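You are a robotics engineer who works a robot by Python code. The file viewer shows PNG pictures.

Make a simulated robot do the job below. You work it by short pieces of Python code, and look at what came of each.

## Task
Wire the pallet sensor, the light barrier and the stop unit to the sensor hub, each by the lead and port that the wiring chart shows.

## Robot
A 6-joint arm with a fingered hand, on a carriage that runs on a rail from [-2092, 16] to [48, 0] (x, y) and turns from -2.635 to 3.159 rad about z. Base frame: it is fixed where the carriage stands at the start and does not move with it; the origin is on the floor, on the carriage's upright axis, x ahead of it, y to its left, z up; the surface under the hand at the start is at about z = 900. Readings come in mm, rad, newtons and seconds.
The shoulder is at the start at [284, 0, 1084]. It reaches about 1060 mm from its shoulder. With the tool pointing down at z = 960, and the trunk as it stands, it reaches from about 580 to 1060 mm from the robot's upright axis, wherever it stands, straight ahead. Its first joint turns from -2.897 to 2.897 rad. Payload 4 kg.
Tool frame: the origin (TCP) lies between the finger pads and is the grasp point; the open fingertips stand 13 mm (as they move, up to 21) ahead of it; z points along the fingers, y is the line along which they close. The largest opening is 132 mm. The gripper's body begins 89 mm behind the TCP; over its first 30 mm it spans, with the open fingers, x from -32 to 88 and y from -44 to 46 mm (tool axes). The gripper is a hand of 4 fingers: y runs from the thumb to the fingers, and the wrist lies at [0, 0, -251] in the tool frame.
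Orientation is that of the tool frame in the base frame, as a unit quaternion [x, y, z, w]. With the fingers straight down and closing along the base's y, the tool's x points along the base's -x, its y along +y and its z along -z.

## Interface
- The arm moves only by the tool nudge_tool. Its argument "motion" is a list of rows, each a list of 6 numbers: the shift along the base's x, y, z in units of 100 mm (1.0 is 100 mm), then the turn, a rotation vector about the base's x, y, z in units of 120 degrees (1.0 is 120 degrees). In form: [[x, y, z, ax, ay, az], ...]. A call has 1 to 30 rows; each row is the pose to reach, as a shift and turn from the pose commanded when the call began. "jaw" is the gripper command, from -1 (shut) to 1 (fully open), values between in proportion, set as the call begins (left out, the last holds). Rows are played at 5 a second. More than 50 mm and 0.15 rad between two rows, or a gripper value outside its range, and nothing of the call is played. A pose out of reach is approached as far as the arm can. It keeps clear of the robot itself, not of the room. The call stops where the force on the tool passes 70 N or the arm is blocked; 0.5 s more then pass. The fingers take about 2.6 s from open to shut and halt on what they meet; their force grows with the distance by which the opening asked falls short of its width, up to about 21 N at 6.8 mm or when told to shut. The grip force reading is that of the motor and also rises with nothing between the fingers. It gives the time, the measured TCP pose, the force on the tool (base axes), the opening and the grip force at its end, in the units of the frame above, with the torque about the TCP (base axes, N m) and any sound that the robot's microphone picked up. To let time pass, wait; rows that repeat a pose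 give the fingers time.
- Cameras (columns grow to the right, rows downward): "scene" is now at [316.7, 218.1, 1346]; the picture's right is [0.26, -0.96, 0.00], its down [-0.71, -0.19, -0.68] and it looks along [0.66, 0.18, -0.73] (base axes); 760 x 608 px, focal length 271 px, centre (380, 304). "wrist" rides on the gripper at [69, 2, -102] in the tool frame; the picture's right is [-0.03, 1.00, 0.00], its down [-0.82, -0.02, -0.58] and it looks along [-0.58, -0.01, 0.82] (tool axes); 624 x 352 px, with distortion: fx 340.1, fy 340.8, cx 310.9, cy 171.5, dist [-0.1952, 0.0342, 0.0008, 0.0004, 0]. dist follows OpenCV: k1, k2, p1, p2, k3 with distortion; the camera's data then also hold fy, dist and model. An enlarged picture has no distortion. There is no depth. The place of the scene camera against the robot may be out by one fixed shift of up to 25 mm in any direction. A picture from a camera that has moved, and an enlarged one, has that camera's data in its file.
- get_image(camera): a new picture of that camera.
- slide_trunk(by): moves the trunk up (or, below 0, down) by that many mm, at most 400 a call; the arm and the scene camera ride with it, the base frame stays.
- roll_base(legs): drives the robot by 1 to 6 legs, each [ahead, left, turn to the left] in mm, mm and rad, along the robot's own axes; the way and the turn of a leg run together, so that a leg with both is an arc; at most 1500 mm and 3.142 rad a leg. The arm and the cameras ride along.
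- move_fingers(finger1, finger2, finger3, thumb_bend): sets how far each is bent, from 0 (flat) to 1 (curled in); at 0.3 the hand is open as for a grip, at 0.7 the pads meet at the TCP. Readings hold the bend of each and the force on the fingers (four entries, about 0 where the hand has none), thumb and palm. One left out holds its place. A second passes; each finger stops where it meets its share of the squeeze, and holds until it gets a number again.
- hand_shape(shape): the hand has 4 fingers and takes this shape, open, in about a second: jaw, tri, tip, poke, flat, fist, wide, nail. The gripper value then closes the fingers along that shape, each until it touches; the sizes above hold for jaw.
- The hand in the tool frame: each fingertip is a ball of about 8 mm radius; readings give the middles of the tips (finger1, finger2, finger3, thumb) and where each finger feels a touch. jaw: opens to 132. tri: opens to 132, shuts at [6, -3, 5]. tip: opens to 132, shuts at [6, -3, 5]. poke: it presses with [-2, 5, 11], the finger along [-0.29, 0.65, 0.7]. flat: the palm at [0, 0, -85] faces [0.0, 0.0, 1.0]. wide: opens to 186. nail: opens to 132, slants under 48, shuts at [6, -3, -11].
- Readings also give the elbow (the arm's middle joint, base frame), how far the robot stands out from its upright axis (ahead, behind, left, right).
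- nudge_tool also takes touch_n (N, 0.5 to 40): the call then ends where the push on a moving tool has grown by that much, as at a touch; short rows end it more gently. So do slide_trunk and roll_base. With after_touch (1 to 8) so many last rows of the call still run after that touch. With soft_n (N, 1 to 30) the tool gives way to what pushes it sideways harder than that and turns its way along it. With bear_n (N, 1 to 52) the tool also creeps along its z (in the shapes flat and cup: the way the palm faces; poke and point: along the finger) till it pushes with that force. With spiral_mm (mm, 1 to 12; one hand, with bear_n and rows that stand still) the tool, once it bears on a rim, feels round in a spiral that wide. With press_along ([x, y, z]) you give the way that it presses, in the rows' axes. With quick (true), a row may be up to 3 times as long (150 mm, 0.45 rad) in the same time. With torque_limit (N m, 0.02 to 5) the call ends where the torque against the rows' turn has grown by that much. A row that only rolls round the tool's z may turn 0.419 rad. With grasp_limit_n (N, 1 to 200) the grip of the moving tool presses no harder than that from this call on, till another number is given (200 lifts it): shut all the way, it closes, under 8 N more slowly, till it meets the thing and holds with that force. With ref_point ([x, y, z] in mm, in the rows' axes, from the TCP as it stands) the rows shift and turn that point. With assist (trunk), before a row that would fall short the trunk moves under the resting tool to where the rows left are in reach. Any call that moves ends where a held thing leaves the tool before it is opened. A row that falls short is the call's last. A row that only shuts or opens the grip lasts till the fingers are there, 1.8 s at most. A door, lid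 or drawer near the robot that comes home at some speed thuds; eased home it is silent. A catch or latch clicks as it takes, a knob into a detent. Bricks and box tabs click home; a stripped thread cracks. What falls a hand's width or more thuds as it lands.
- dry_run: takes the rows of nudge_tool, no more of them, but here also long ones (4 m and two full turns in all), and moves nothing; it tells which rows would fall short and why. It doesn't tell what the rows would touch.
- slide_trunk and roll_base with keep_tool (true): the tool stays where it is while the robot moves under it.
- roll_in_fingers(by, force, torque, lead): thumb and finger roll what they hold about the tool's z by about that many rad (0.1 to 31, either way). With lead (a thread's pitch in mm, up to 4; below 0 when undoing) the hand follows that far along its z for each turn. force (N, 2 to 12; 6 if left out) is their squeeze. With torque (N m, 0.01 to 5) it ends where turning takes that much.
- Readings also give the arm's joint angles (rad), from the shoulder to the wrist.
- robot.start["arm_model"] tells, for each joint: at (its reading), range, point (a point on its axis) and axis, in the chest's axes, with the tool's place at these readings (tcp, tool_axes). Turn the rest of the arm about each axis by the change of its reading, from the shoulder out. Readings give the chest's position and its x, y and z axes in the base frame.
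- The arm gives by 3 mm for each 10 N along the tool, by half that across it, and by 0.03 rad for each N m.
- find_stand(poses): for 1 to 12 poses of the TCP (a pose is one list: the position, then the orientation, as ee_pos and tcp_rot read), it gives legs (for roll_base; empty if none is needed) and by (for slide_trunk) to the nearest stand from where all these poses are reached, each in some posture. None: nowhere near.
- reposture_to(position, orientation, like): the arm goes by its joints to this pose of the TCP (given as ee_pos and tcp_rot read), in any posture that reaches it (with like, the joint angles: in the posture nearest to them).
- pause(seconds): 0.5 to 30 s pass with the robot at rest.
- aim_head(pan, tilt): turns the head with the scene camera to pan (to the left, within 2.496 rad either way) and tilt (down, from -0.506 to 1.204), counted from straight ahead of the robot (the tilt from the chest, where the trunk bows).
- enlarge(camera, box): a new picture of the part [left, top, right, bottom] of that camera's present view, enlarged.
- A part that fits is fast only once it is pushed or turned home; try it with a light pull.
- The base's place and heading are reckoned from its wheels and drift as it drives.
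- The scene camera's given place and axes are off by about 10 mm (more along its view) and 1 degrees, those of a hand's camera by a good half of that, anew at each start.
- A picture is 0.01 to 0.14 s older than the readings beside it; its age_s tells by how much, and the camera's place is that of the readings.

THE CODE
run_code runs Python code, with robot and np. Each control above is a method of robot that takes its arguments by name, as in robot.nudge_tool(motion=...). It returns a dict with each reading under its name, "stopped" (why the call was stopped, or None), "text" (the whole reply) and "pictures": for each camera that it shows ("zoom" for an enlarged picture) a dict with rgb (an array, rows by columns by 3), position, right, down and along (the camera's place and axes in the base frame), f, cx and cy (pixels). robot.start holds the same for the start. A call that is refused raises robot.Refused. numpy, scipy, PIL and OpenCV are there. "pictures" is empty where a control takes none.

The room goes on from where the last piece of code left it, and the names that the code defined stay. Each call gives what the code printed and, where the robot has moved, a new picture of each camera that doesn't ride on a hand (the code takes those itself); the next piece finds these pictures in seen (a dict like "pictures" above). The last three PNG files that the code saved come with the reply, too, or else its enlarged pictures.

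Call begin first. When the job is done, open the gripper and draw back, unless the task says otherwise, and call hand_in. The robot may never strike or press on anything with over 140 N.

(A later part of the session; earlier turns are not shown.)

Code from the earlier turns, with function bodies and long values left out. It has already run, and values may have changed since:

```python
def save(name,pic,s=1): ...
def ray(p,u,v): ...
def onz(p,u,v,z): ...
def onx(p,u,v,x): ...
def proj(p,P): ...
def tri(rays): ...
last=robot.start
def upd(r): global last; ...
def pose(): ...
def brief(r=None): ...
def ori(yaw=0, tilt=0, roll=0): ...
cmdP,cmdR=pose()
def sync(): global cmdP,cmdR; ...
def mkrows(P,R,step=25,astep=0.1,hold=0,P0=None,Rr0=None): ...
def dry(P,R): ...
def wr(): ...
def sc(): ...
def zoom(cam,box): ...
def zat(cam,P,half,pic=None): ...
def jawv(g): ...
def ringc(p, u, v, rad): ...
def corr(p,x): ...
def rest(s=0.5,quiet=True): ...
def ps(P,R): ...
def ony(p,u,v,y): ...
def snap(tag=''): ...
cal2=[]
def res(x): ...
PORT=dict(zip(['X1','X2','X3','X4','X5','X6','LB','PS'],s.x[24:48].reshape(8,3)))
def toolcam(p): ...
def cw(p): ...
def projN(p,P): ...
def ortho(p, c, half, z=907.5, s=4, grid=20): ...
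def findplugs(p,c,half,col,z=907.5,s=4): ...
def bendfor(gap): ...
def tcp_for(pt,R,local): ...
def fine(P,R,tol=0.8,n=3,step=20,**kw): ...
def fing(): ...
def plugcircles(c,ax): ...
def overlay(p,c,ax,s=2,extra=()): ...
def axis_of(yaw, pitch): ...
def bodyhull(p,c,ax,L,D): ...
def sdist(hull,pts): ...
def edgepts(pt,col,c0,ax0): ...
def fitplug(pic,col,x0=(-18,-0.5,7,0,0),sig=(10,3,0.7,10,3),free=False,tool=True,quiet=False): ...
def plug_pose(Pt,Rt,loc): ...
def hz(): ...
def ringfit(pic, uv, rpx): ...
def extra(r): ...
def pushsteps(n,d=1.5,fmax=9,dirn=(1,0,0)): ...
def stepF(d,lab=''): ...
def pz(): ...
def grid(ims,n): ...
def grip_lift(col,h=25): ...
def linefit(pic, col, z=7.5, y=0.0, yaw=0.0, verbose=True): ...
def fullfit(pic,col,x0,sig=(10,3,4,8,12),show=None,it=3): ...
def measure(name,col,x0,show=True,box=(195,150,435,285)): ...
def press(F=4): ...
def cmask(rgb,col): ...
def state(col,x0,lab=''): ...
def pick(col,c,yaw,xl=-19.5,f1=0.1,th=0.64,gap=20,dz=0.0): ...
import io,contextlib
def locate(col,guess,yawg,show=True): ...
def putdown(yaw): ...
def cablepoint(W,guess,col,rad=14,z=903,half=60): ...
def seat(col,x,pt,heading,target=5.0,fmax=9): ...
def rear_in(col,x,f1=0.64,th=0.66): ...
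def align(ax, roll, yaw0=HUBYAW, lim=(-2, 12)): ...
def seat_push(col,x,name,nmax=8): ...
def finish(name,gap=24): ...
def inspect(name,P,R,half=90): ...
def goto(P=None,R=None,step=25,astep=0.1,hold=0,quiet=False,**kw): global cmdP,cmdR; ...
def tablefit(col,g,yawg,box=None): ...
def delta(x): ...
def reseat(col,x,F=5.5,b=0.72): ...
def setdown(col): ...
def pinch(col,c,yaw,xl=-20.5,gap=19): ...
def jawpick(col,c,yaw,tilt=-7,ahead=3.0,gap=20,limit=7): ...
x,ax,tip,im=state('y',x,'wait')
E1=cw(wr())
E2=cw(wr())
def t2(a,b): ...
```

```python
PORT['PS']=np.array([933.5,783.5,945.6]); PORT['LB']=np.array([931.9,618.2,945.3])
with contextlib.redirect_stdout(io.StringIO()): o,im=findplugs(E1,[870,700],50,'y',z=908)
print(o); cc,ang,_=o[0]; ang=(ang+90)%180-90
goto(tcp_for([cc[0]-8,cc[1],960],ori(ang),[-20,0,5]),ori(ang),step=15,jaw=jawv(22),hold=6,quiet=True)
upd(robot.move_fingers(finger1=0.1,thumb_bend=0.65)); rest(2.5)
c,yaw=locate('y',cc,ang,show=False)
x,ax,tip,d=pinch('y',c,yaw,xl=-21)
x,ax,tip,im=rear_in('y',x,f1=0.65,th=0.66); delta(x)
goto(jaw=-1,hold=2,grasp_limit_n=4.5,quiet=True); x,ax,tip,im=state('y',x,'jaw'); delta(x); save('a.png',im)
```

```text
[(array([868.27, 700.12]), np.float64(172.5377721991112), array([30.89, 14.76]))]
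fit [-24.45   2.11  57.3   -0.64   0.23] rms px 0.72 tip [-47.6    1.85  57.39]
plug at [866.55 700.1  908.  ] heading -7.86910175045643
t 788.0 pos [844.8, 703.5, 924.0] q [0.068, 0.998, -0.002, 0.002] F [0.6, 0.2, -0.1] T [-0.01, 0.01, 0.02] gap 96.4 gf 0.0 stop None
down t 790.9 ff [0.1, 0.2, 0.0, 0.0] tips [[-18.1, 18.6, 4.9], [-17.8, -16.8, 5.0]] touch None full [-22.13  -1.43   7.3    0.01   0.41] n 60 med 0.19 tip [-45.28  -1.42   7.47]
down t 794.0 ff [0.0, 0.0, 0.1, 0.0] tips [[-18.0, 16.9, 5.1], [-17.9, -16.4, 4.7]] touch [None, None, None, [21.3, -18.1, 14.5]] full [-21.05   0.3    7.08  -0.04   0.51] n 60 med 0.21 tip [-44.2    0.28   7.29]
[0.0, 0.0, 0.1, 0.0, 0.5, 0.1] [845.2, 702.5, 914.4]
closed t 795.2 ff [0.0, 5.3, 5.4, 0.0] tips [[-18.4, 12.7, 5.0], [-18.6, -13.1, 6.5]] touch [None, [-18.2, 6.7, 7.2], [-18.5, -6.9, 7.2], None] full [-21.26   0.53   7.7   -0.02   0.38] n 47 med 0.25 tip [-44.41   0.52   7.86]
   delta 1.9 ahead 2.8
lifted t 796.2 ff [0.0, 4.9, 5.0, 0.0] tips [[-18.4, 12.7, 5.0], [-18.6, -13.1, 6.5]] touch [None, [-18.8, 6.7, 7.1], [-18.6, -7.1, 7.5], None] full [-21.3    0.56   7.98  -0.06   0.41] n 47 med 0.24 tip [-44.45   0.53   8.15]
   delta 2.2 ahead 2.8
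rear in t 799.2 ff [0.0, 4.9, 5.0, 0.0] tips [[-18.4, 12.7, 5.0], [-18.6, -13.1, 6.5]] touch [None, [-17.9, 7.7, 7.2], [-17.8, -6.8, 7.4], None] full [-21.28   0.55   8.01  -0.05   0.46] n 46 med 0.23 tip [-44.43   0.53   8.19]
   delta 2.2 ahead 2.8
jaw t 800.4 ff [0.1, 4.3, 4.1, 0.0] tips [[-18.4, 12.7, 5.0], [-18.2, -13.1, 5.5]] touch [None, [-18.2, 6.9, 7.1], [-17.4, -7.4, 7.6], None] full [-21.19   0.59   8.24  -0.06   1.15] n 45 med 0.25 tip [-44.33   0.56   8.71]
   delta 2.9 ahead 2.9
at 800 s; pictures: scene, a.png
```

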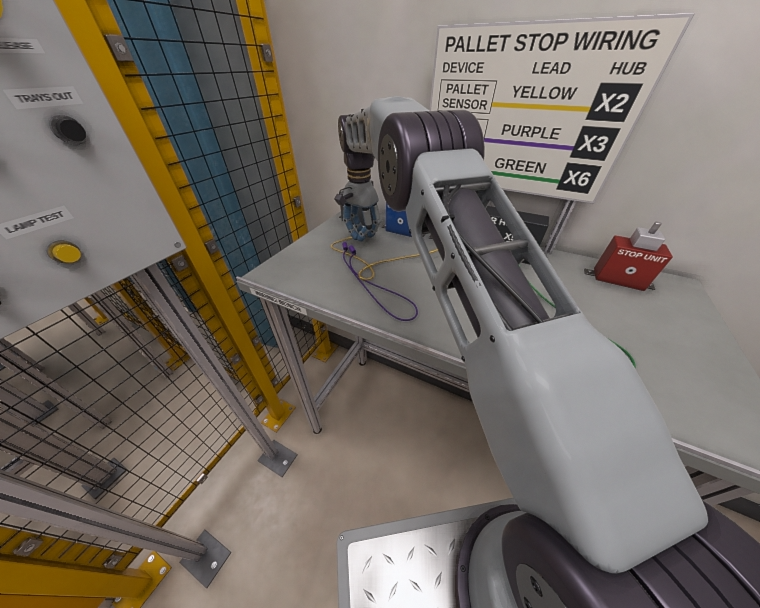

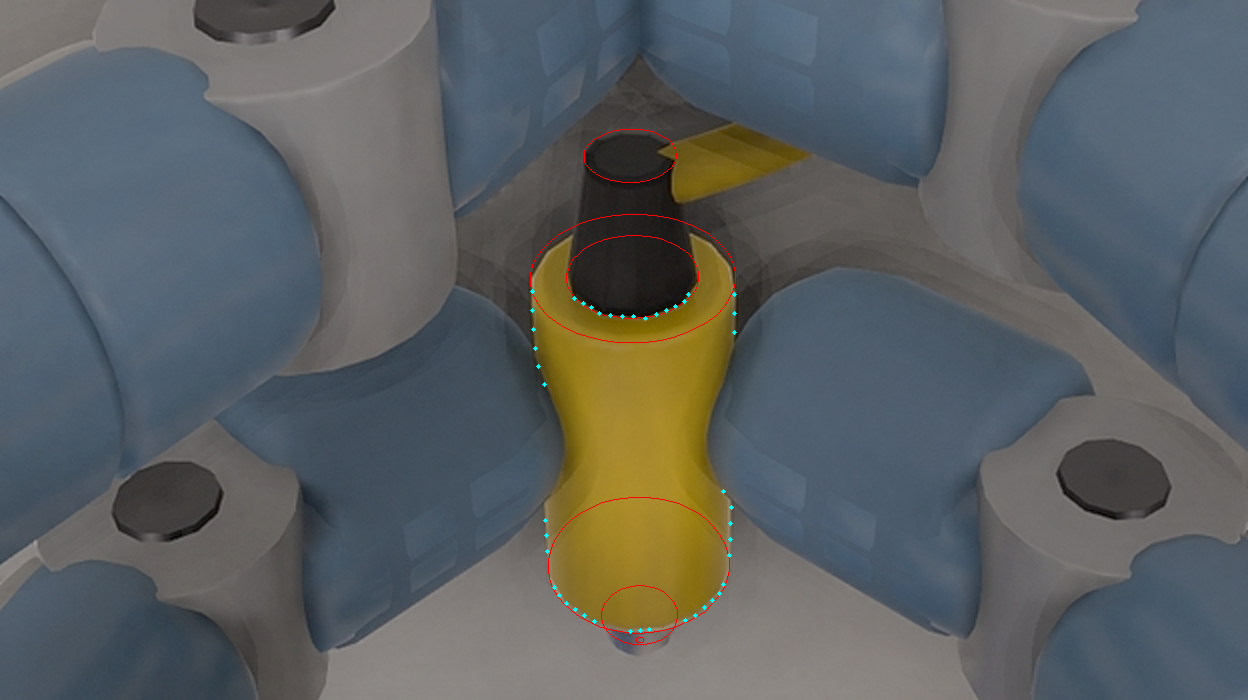

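```python
Rs=ori(0,0,24); n_=Rs.apply([0,0,1])
goto([862,712,965],ori(-3,0,14),step=15,quiet=True); x,ax,tip,im=state('y',x,'up'); d=delta(x)
if x[2]<10.3:
    E=np.array([939.5,734.0,1001.0])   # plug axis when it lies on the edge
    goto(tcp_for(E+[-45,0,0]-8*n_,Rs,[-18,x[1],x[2]]),Rs,step=18,quiet=True); 
    goto(tcp_for(E-6*n_,Rs,[-18,x[1],x[2]]),Rs,step=15,hold=1); x,ax,tip,im=state('y',x,'above'); delta(x)
    P,R=pose(); print('axis at',P+R.apply([-18,x[1],x[2]]))
    r=goto(cmdP+12*n_,step=1.2,touch_n=2); x,ax,tip,im=state('y',x,'touch'); delta(x)
    P,R=pose(); print('axis at',P+R.apply([-18,x[1],x[2]]))
save('a.png',im); save('b.png',zat('scene',cmdP,35))
```

```text
up t 801.5 ff [0.0, 4.3, 4.4, 0.1] tips [[-18.4, 12.7, 5.0], [-17.5, -13.2, 5.6]] touch [None, [-18.0, 7.1, 7.4], [-17.9, -7.3, 7.1], None] full [-21.62   0.53   8.76   0.04   0.8 ] n 44 med 0.26 tip [-44.77   0.54   9.09]
   delta 3.4 ahead 3.7
t 804.3 pos [922.7, 727.0, 1013.3] q [0.001, 0.978, 0.21, -0.001] F [0.6, 0.3, -0.8] T [0.03, 0.0, 0.0] gap 2.2 gf 4.2 stop None
above t 804.3 ff [0.0, 4.2, 4.2, 0.1] tips [[-18.4, 12.7, 5.0], [-17.5, -13.2, 5.6]] touch [None, [-17.5, 6.9, 7.5], [-18.4, -6.9, 7.3], None] full [-21.46   0.49   8.55   0.07   0.37] n 44 med 0.24 tip [-44.61   0.52   8.7 ]
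   delta 3.2 ahead 3.5
axis at [ 940.69  730.93 1005.66]
t 806.0 pos [921.5, 729.3, 1008.8] q [-0.001, 0.978, 0.21, 0.0] F [-0.3, -0.7, 0.0] T [0.03, -0.07, -0.01] gap 2.2 gf 4.5 stop stopped in row 6: the force on the tool changed by as much as was asked; the commanded pose now lies on the row's line, as far along as the tool got
touch t 806.0 ff [0.0, 4.9, 4.6, 0.1] tips [[-18.4, 12.7, 5.0], [-17.6, -11.8, 4.8]] touch [None, [-18.1, 6.6, 7.3], [-17.3, -6.9, 6.8], None] full [-21.28   0.68   8.14   0.18  -0.19] n 44 med 0.27 tip [-44.43   0.75   8.06]
   delta 3.2 ahead 3.3
axis at [ 939.5   733.3  1001.67]
at 806 s; pictures: scene, a.png, b.png
```

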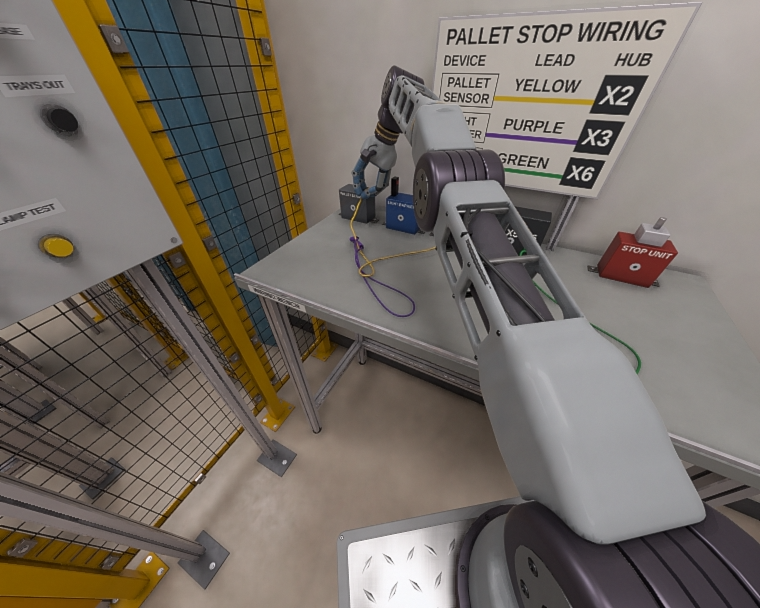

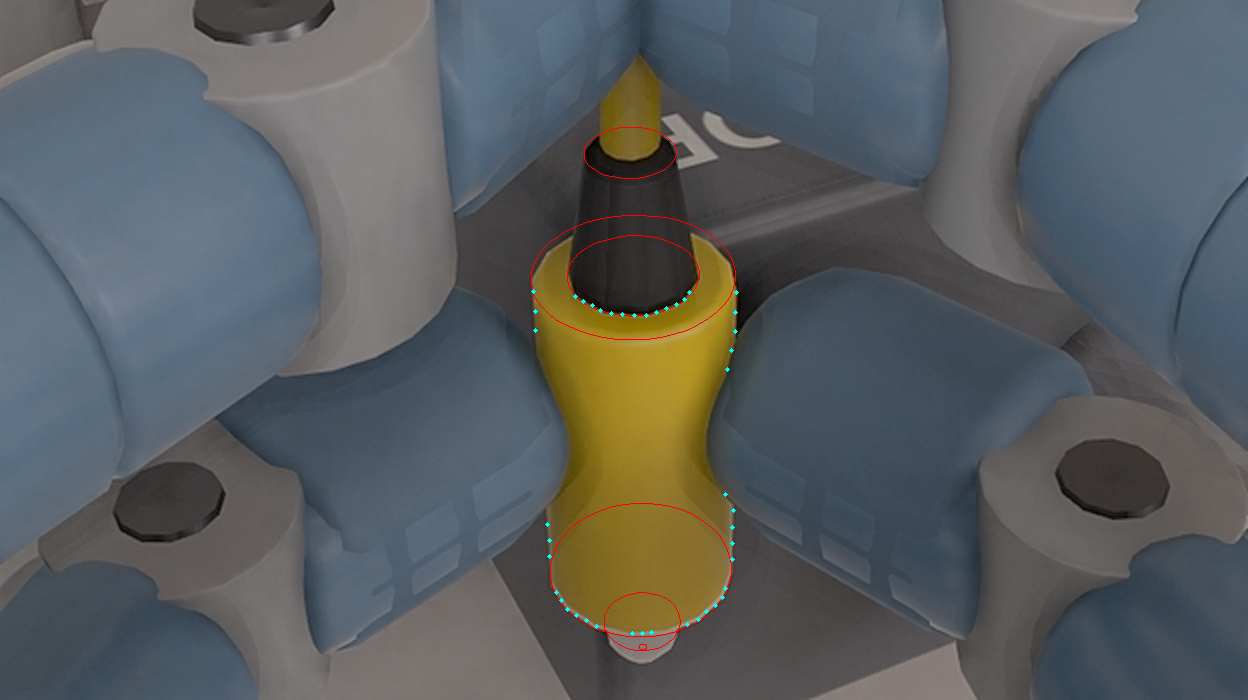

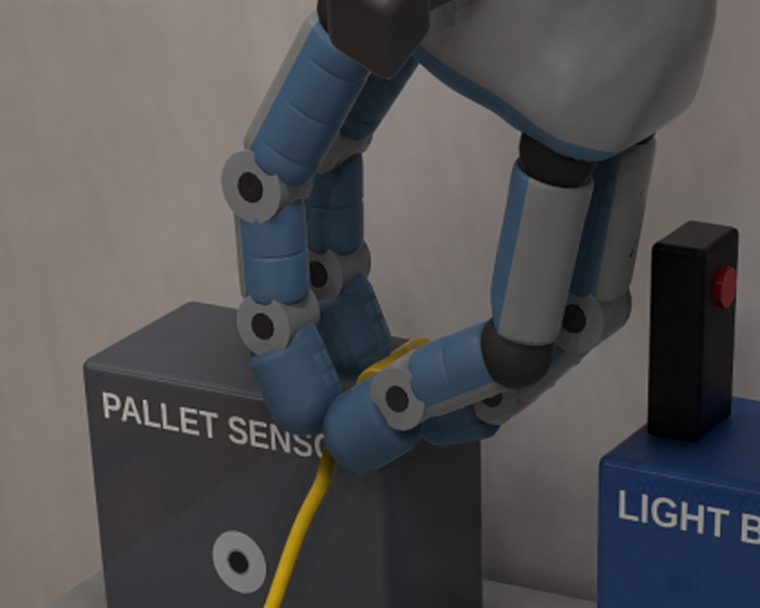

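```python
def edgeseat(col,x,n_,fmax=12,target=-0.3):
    for i in range(12):
        r=goto(cmdP+n_,hold=2,quiet=True); F=np.array(r.get('mean force',r['ft_force'])); print('F',F,end=' ')
        x,ax,tip,im=state(col,x); d=delta(x)
        if d<target or np.linalg.norm(F)>fmax or r['stopped']: break
    return x,ax,tip,im
x,ax,tip,im=edgeseat('y',x,n_); save('a.png',im)
```

```text
F [-0.01 -0.45  1.66]  t 806.6 ff [0.1, 5.4, 4.8, 0.0] tips [[-18.4, 12.7, 5.0], [-17.6, -11.8, 4.8]] touch [None, [-17.5, 6.7, 6.6], [-17.7, -6.3, 7.4], None] full [-21.13   0.72   8.03   0.12  -0.01] n 44 med 0.28 tip [-44.28   0.77   8.03]
   delta 3.1 ahead 3.1
F [-0.08 -0.71  3.14]  t 807.3 ff [0.0, 5.8, 5.7, 0.0] tips [[-18.4, 12.7, 5.0], [-17.6, -11.8, 4.8]] touch [None, [-18.4, 6.0, 6.9], [-17.7, -6.3, 7.0], None] full [-21.43   0.72   7.98   0.1   -0.18] n 45 med 0.25 tip [-44.58   0.77   7.91]
   delta 3.1 ahead 3.4
F [-0.45 -1.42  3.16]  t 808.0 ff [0.0, 5.7, 5.8, 0.1] tips [[-18.4, 12.7, 5.0], [-17.6, -11.8, 4.8]] touch [None, [-17.8, 7.3, 7.3], [-18.4, -6.7, 6.8], None] full [-21.24   0.69   7.79   0.05  -0.02] n 44 med 0.28 tip [-44.39   0.71   7.78]
   delta 2.9 ahead 3.2
F [-0.28 -1.67  4.45]  t 808.7 ff [0.0, 6.5, 6.3, 0.0] tips [[-18.1, 12.8, 5.3], [-17.6, -11.8, 4.8]] touch [None, [-17.2, 7.1, 6.9], [-17.8, -6.4, 6.5], None] full [-20.91   0.88   7.     0.04   0.33] n 45 med 0.3 tip [-44.06   0.89   7.13]
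   delta 1.9 ahead 3.1
F [-0.39 -2.25  6.06]  t 809.4 ff [0.0, 6.9, 6.6, 0.0] tips [[-18.1, 12.8, 5.3], [-17.6, -11.8, 4.8]] touch [None, [-19.0, 7.0, 6.5], [-17.8, -5.5, 6.1], None] full [-21.13   1.07   6.92   0.01   0.16] n 46 med 0.28 tip [-44.28   1.07   6.98]
   delta 1.9 ahead 3.3
F [-0.51 -2.45  6.32]  t 810.1 ff [0.0, 7.0, 6.7, 0.0] tips [[-18.1, 12.8, 5.3], [-17.6, -11.8, 4.8]] touch [None, [-18.1, 7.3, 6.0], [-18.5, -5.0, 6.2], None] full [-20.97   1.05   6.68   0.02   0.36] n 46 med 0.3 tip [-44.12   1.06   6.83]
   delta 1.6 ahead 3.1
F [-0.57 -2.78  7.64]  t 810.8 ff [0.0, 7.4, 6.8, 0.1] tips [[-18.1, 12.8, 5.3], [-17.6, -11.8, 4.8]] touch [None, [-17.8, 8.4, 6.6], [-18.3, -5.3, 5.9], None] full [-20.99   1.27   6.49   0.     0.36] n 45 med 0.27 tip [-44.14   1.27   6.63]
   delta 1.4 ahead 3.1
F [ 0.82 -0.69  7.28]  t 811.7 ff [0.0, 8.2, 5.6, 0.0] tips [[-17.8, 14.7, 6.0], [-18.1, -10.4, 4.3]] touch [None, [-17.8, 8.2, 6.1], [-18.4, -4.9, 6.0], None] full [-21.57   2.29   6.08  -0.08  -0.05] n 47 med 0.39 tip [-44.72   2.26   6.06]
   delta 0.9 ahead 3.6
F [-0.85 -0.49  8.51]  t 812.5 ff [0.1, 8.4, 5.7, 0.1] tips [[-17.8, 14.7, 6.0], [-18.1, -10.4, 4.3]] touch [None, [-18.3, 8.9, 6.6], [-18.3, -4.2, 5.5], None] full [-21.39   2.48   5.98  -0.15   0.6 ] n 46 med 0.41 tip [-44.53   2.42   6.22]
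   delta 0.8 ahead 3.4
F [-0.13  0.91  7.89]  t 813.2 ff [0.0, 8.0, 5.0, 0.0] tips [[-18.2, 14.5, 5.9], [-17.6, -9.5, 4.0]] touch [None, [-18.4, 10.4, 5.2], [-18.3, -4.1, 4.8], None] full [-21.32   3.31   4.16  -0.36  -0.14] n 46 med 0.3 tip [-44.47   3.16   4.1 ]
   delta -0.8 ahead 3.4
at 813 s; pictures: scene, a.png
```

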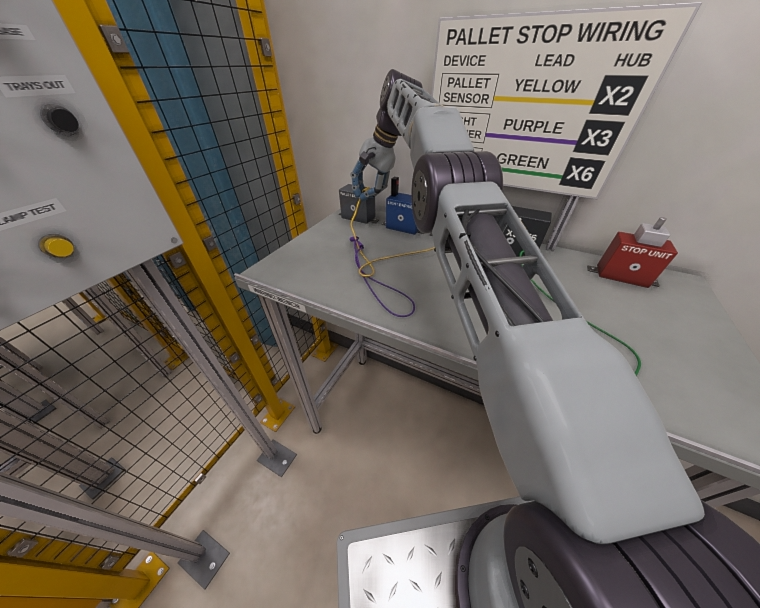

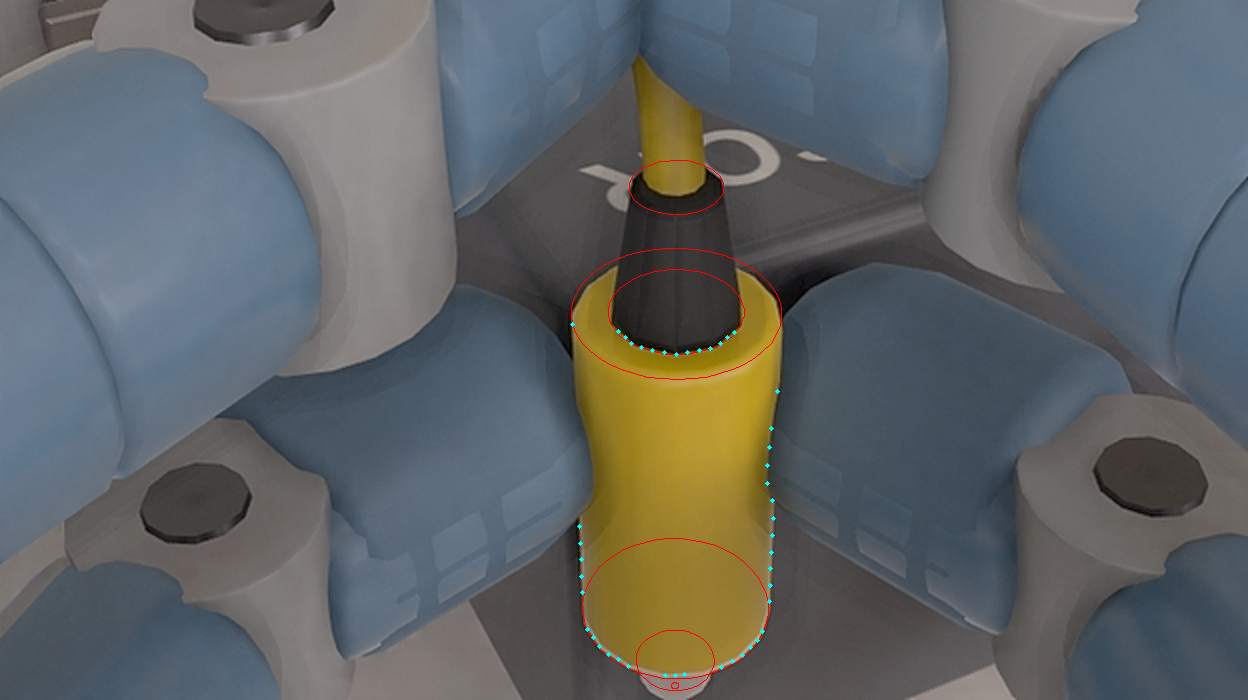

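```python
import inspect as _ins
print(brief(last) if callable(brief) else '')
print(cmdP, pose())
print(x, n_)
```

```text
t 813.2 pos [922.0, 734.2, 1004.6] q [0.0, 0.978, 0.211, 0.002] F [0.8, 1.3, 8.6] T [0.01, -0.16, 0.04] gap 2.8 gf 4.8 stop None
None
[921.5  733.37 999.66] (array([ 922. ,  734.2, 1004.6]), Rotation.from_matrix(array([[-1.  , -0.  ,  0.  ],
                            [ 0.  ,  0.91,  0.41],
                            [-0.  ,  0.41, -0.91]])))
[-21.32   3.31   4.16  -0.36  -0.14] [ 0.    0.41 -0.91]
at 813 s; pictures: none, as the robot has not moved
```

```python
r=goto(cmdP-2*n_,hold=2); x,ax,tip,im=state('y',x,'eased'); delta(x)
r=goto(jaw=-1,hold=3,grasp_limit_n=200); x,ax,tip,im=state('y',x,'full'); delta(x)
r=goto(cmdP-12*n_,step=3,hold=2); x,ax,tip,im=state('y',x,'lifted'); delta(x)
save('a.png',im)
```

```text
t 813.9 pos [921.7, 733.9, 1004.9] q [0.0, 0.978, 0.211, 0.002] F [1.3, 0.5, 5.1] T [0.09, -0.11, 0.01] gap 2.6 gf 4.7 stop None
eased t 813.9 ff [0.0, 7.6, 4.8, 0.1] tips [[-18.2, 14.5, 5.9], [-17.6, -9.5, 4.0]] touch [None, [-17.5, 9.9, 4.7], [-18.0, -4.5, 4.0], None] full [-21.68   3.31   4.6   -0.28  -0.28] n 47 med 0.32 tip [-44.83   3.2    4.49]
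   delta -0.3 ahead 3.8
t 814.8 pos [921.7, 733.9, 1004.2] q [0.0, 0.978, 0.211, 0.001] F [2.0, 0.3, 5.4] T [0.03, -0.11, -0.04] gap 2.4 gf 21.4 stop None
full t 814.8 ff [0.0, 21.5, 19.2, 0.0] tips [[-18.2, 14.5, 5.9], [-18.4, -8.6, 4.0]] touch [None, [-18.3, 9.8, 5.5], [-17.8, -3.6, 3.9], None] full [-21.19   3.71   3.53  -0.23   0.06] n 41 med 0.27 tip [-44.34   3.62   3.56]
   delta -1.4 ahead 2.9
t 816.3 pos [922.7, 726.8, 1014.1] q [0.0, 0.978, 0.21, -0.001] F [0.0, 0.4, -0.7] T [-0.04, -0.04, 0.03] gap 2.2 gf 20.9 stop None
lifted t 816.3 ff [0.1, 20.7, 20.8, 0.0] tips [[-17.6, 14.1, 6.0], [-18.4, -8.6, 4.0]] touch [None, [-18.0, 9.1, 4.4], [-18.3, -3.9, 4.3], None] full [-21.07   3.11   4.01  -0.22   0.18] n 40 med 0.2 tip [-44.22   3.03   4.08]
   delta -1.0 ahead 3.1
at 816 s; pictures: scene, a.png
```

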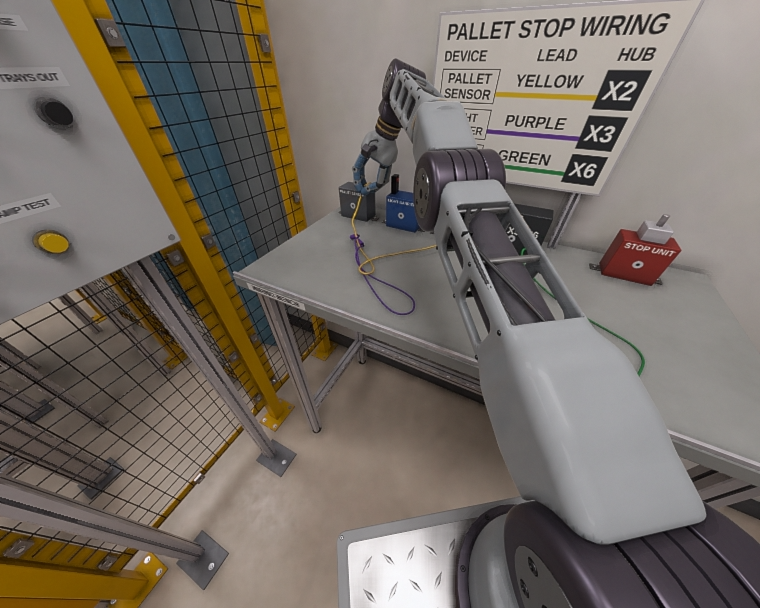

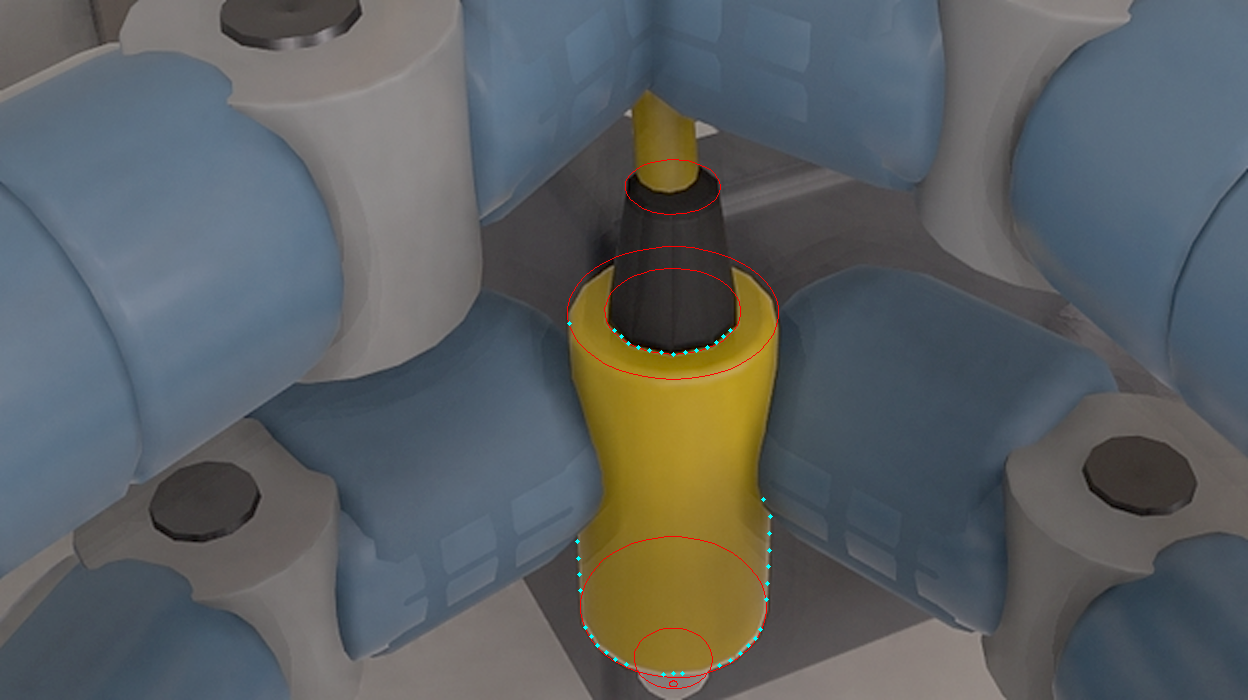

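```python
for roll in (30,33,36):
    Ri=align(ax,roll,yaw0=-0.3)
    Pe=tcp_for(PORT['PS']+[12,0,0],Ri,tip)
    print(roll,Pe,dry(Pe,Ri)[:300])
```

```text
30 [901.26 779.   947.41] every row is in reach
fingertips at the last pose, as now bent (base frame): [[884.0, 786.0, 948.0], [920.0, 793.0, 950.0], [920.0, 772.0, 940.0], [884.0, 777.0, 943.0]]
33 [901.26 778.91 947.16] every row is in reach
fingertips at the last pose, as now bent (base frame): [[884.0, 786.0, 948.0], [920.0, 793.0, 950.0], [920.0, 773.0, 940.0], [884.0, 777.0, 942.0]]
36 [901.26 778.83 946.91] every row is in reach
fingertips at the last pose, as now bent (base frame): [[884.0, 786.0, 948.0], [920.0, 793.0, 951.0], [920.0, 773.0, 939.0], [884.0, 777.0, 942.0]]
at 816 s; pictures: scene
```

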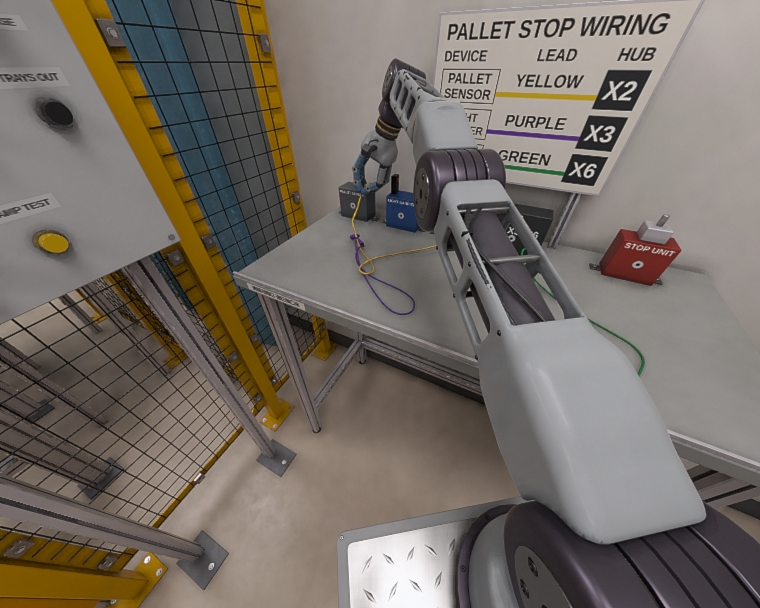

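```python
Ri=align(ax,32,yaw0=-0.3)
goto([868,735,1018],step=12,quiet=True)
Ps_=tcp_for(PORT['PS']-[15,0,0],Ri,tip)
goto([868,Ps_[1]-10,985],Ri,step=12,astep=0.05)
fine(Ps_,Ri,step=10)
x,ax,tip,off=measure('PS','y',x); delta(x); print(last['finger forces'])
save('b.png',wr())
```

```text
t 819.1 pos [868.0, 767.0, 986.4] q [0.004, 0.962, 0.273, 0.001] F [-0.1, -0.1, 0.1] T [-0.02, 0.01, 0.01] gap 2.2 gf 21.0 stop None
t 822.9 pos [874.4, 780.0, 946.3] q [0.004, 0.962, 0.273, 0.001] F [0.3, -0.2, 0.1] T [0.01, -0.01, 0.0] gap 2.2 gf 20.8 stop None
full [-21.45   3.15   4.33  -0.23   0.13] n 41 med 0.26 tip [-44.6    3.06   4.38]
port-tip by model [14.36 -1.04  1.64] by picture [14.36 -0.89  0.35] plug axis [ 1.   -0.01 -0.  ]
   delta -0.7 ahead 3.4
[0.0, 20.5, 20.7, 0.0, 0.0, 0.1]
at 823 s; pictures: scene, a.png, b.png
```

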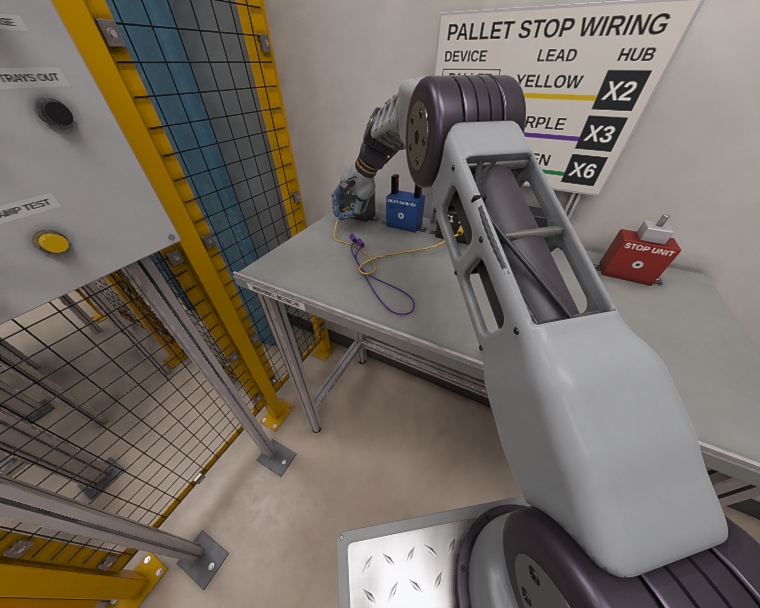

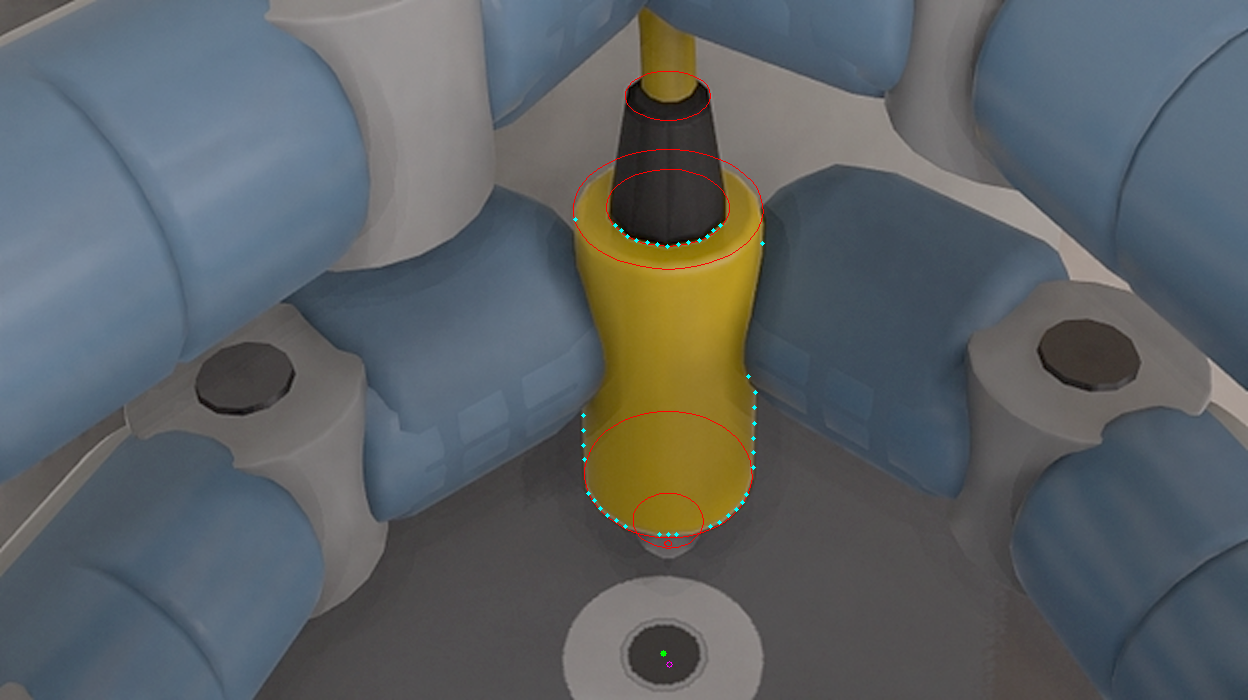

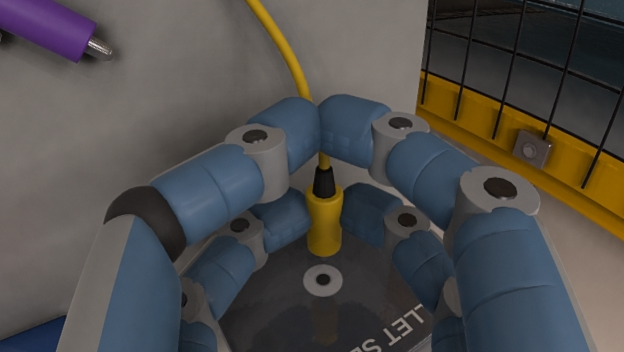

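```python
goto(cmdP+[9,off[1],off[2]+0.4],step=4,hold=2)
x,ax,tip,off=measure('PS','y',x)
```

```text
t 824.5 pos [883.7, 778.0, 947.6] q [0.004, 0.962, 0.273, 0.001] F [-0.5, -0.2, 0.4] T [-0.01, 0.0, -0.03] gap 2.2 gf 21.2 stop None
full [-21.57   3.15   4.45  -0.21   0.03] n 41 med 0.24 tip [-44.72   3.07   4.46]
port-tip by model [5.34 0.91 0.2 ] by picture [5.34 0.34 0.33] plug axis [ 1.   -0.01 -0.  ]
at 825 s; pictures: scene, a.png
```

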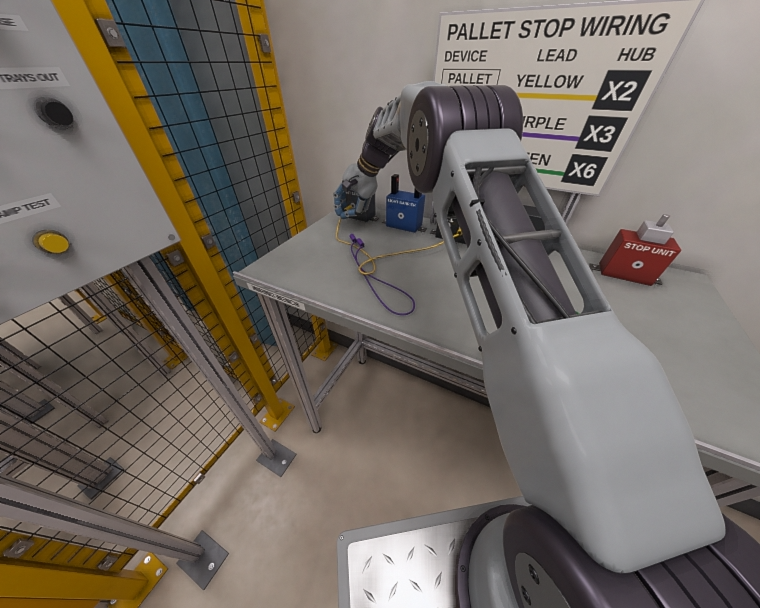

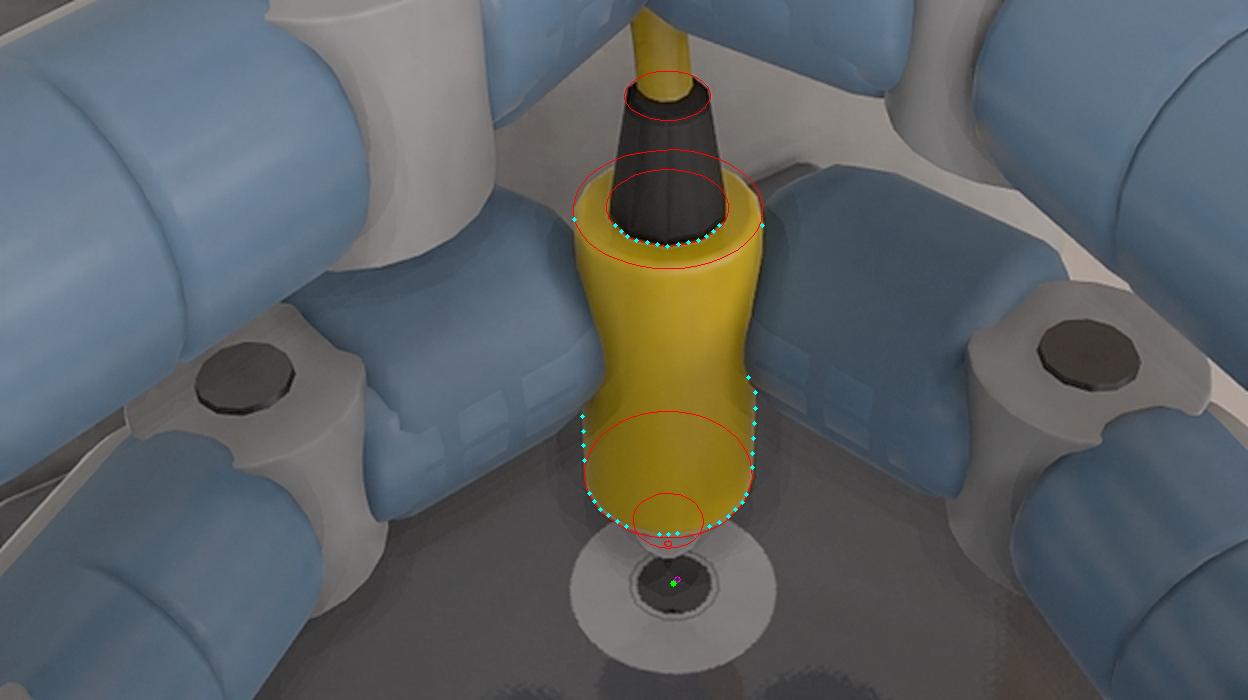

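```python
goto(cmdP+[0,0.4,0.3],hold=1,quiet=True)
r=goto(cmdP+[12,0,0],step=1,touch_n=3); x,ax,tip,im=state('y',x,'touch'); print(pose()[0]+pose()[1].apply(tip)-PORT['PS'])
ok,x=seat_push('y',x,'PS'); print(ok)
```

```text
t 828.2 pos [890.8, 778.0, 947.9] q [0.004, 0.962, 0.273, 0.001] F [-0.6, 0.0, -0.5] T [-0.01, -0.02, -0.01] gap 2.2 gf 21.2 stop stopped in row 10: the force on the tool changed by as much as was asked; the commanded pose now lies on the row's line, as far along as the tool got
touch t 828.2 ff [0.0, 20.9, 20.7, 0.0] tips [[-17.6, 14.1, 6.0], [-18.4, -8.6, 4.0]] touch [None, [-18.5, 9.1, 5.0], [-17.6, -4.6, 4.0], None] full [-21.54   3.16   4.57  -0.05   1.01] n 42 med 0.27 tip [-44.68   3.13   4.98]
[ 2.02 -0.58 -0.31]
F [-0.2, 0.4, -0.8] shut t 828.7 ff [0.0, 20.8, 20.7, 0.1] tips [[-17.6, 14.1, 6.0], [-18.4, -8.6, 4.0]] touch [None, [-17.3, 9.6, 4.7], [-17.5, -4.0, 3.5], None] full [-21.42   3.13   4.45  -0.13   1.05] n 42 med 0.24 tip [-44.57   3.08   4.87]
F [-4.48 -0.5  -0.54] []  t 829.5 ff [0.0, 20.6, 21.3, 0.0] tips [[-17.6, 14.1, 6.0], [-18.4, -8.6, 4.0]] touch [None, [-17.9, 9.2, 5.4], [-17.6, -4.9, 5.1], None] full [-21.16   2.95   4.47  -0.84   0.55] n 41 med 0.29 tip [-44.31   2.61   4.7 ]
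   tip [2.34 0.05 0.78]
F [-5.92 -0.08 -0.58] []  t 830.2 ff [0.1, 20.7, 21.3, 0.0] tips [[-17.6, 14.1, 6.0], [-18.4, -8.6, 4.0]] touch [None, [-18.7, 8.5, 5.0], [-17.8, -3.6, 4.5], None] full [-21.37   2.98   4.83  -0.69   1.27] n 40 med 0.25 tip [-44.51   2.7    5.34]
   tip [ 3.74 -0.54  0.18]
F [-8.27 -0.51 -0.33] []  t 830.9 ff [0.1, 20.7, 21.6, 0.0] tips [[-17.6, 14.1, 6.0], [-18.4, -8.6, 4.0]] touch [None, [-17.5, 9.3, 4.8], [-18.1, -4.8, 4.2], None] full [-20.69   2.84   4.31  -0.89   0.84] n 41 med 0.29 tip [-43.83   2.48   4.65]
   tip [ 2.96 -0.48  0.25]
F [-10.99  -1.48  -0.74] []  t 831.6 ff [0.0, 20.3, 22.1, 0.0] tips [[-17.6, 14.1, 6.0], [-18.4, -8.6, 4.0]] touch [None, [-18.4, 9.2, 5.0], [-19.3, -5.5, 5.3], None] full [-20.8    2.7    4.58  -1.48  -1.13] n 43 med 0.26 tip [-43.93   2.1    4.13]
   tip [ 4.65 -0.47 -0.65]
F [-8.88 -0.4  -0.53] []  t 832.3 ff [0.0, 20.7, 21.8, 0.0] tips [[-17.6, 14.1, 6.0], [-18.4, -8.6, 4.0]] touch [None, [-18.2, 8.7, 4.8], [-19.1, -4.3, 4.8], None] full [-20.72   2.79   4.43  -0.84  -0.54] n 42 med 0.28 tip [-43.86   2.45   4.22]
   tip [ 7.48 -0.55  0.04]
F [-8.93 -1.18 -0.51] ['heard: snap']  t 833.0 ff [0.0, 20.7, 21.8, 0.1] tips [[-17.6, 14.1, 6.0], [-18.4, -8.6, 4.0]] touch [None, [-17.8, 10.3, 4.9], [-19.8, -5.1, 5.1], None] full [-20.61   2.77   4.35  -0.78  -0.64] n 42 med 0.26 tip [-43.76   2.46   4.09]
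   tip [ 8.58 -0.31 -1.15]
True
at 833 s; pictures: scene, a.png
```

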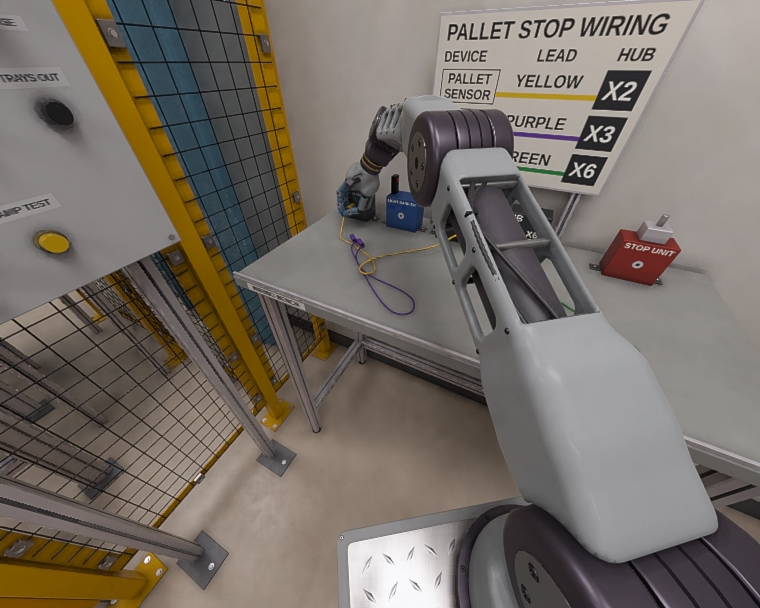

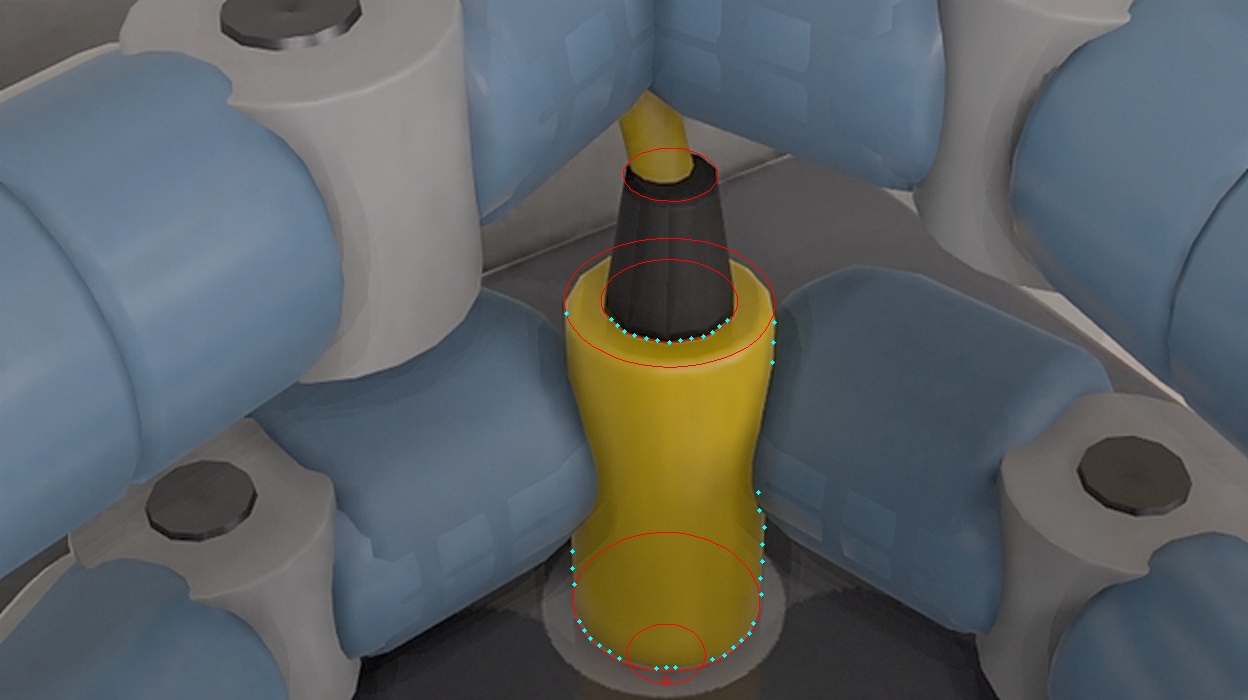

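```python
a=finish('PS',gap=26); save('a.png',a); brief(); save('b.png',wr())
```

```text
extra [1.2, 0, 0] cmd [904.  778.  947.9] pos [898.7, 779.4, 946.9] F [-13.35  -2.06  -0.25] T [0.01, 0.08, 0.0] ff [20.1, 22.7] []
ease [np.float64(-5.3), np.float64(-0.8), np.float64(-0.1)] cmd [898.7 777.2 947.8] pos [898.5, 778.5, 947.4] F [ 0.71  3.07 -0.5 ] T [0.01, 0.0, 0.08] ff [21.6, 19.5] []
pull [-1.0, 0, 0] cmd [897.7 777.2 947.8] pos [897.5, 777.7, 948.0] F [ 3.02  3.08 -0.66] T [0.03, 0.0, 0.08] ff [21.2, 19.6] []
back [1.5, 0, 0] cmd [899.2 777.2 947.8] pos [897.7, 777.7, 948.0] F [0.15 2.67 0.21] T [0.04, 0.0, 0.09] ff [21.6, 19.3] []
held on pull: True
t 842.1 pos [896.3, 758.5, 978.8] q [0.003, 0.962, 0.274, 0.003] F [0.0, 0.0, 0.1] T [0.01, -0.03, -0.02] gap 25.9 gf 0.1 stop None
at 842 s; pictures: scene, a.png, b.png
```

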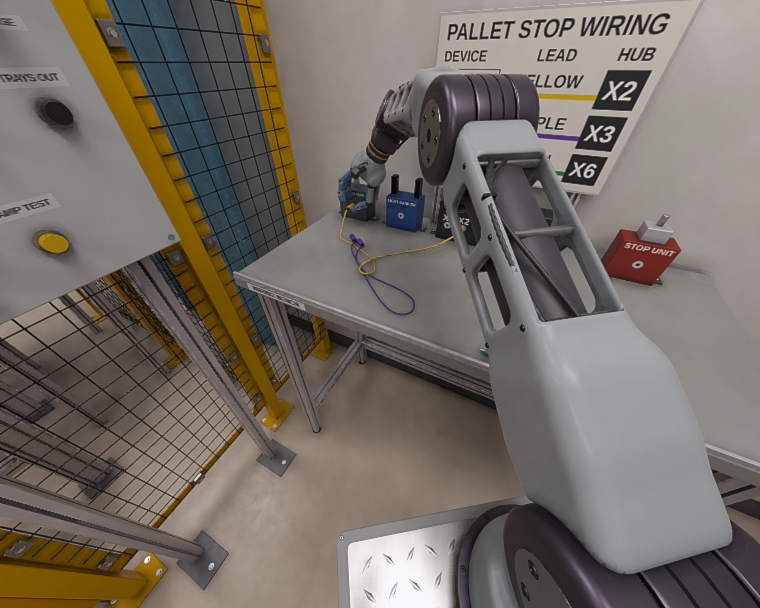

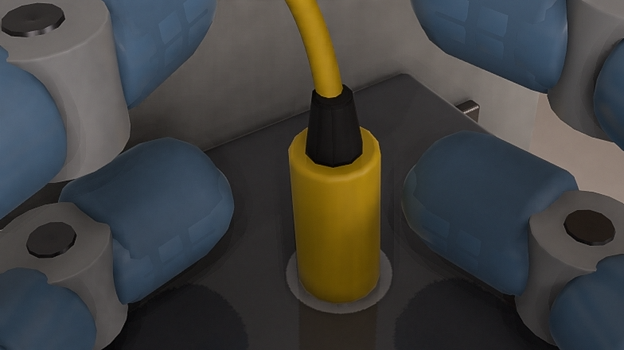

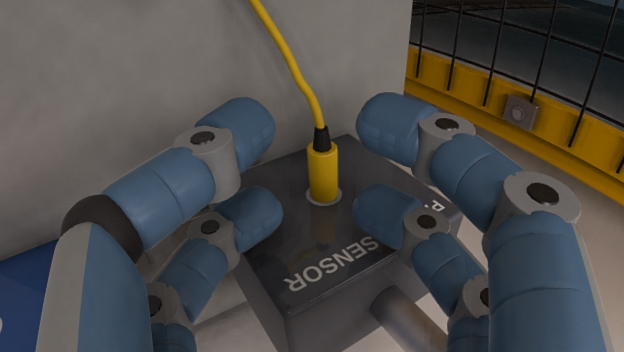

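```python
goto([860,735,1010],step=15,quiet=True)
goto([790,705,1010],ori(0),step=15,astep=0.08,jaw=1,hold=3)
rest(1.0)
p=wr(); save('a.png',p,2)
save('b.png',zoom('scene',(320,190,480,325)))
```

```text
t 845.5 pos [789.2, 704.9, 1010.6] q [0.0, 1.0, 0.0, 0.0] F [0.3, -0.5, -0.4] T [0.0, 0.0, 0.02] gap 131.5 gf 0.0 stop None
at 846 s; pictures: scene, a.png, b.png
```

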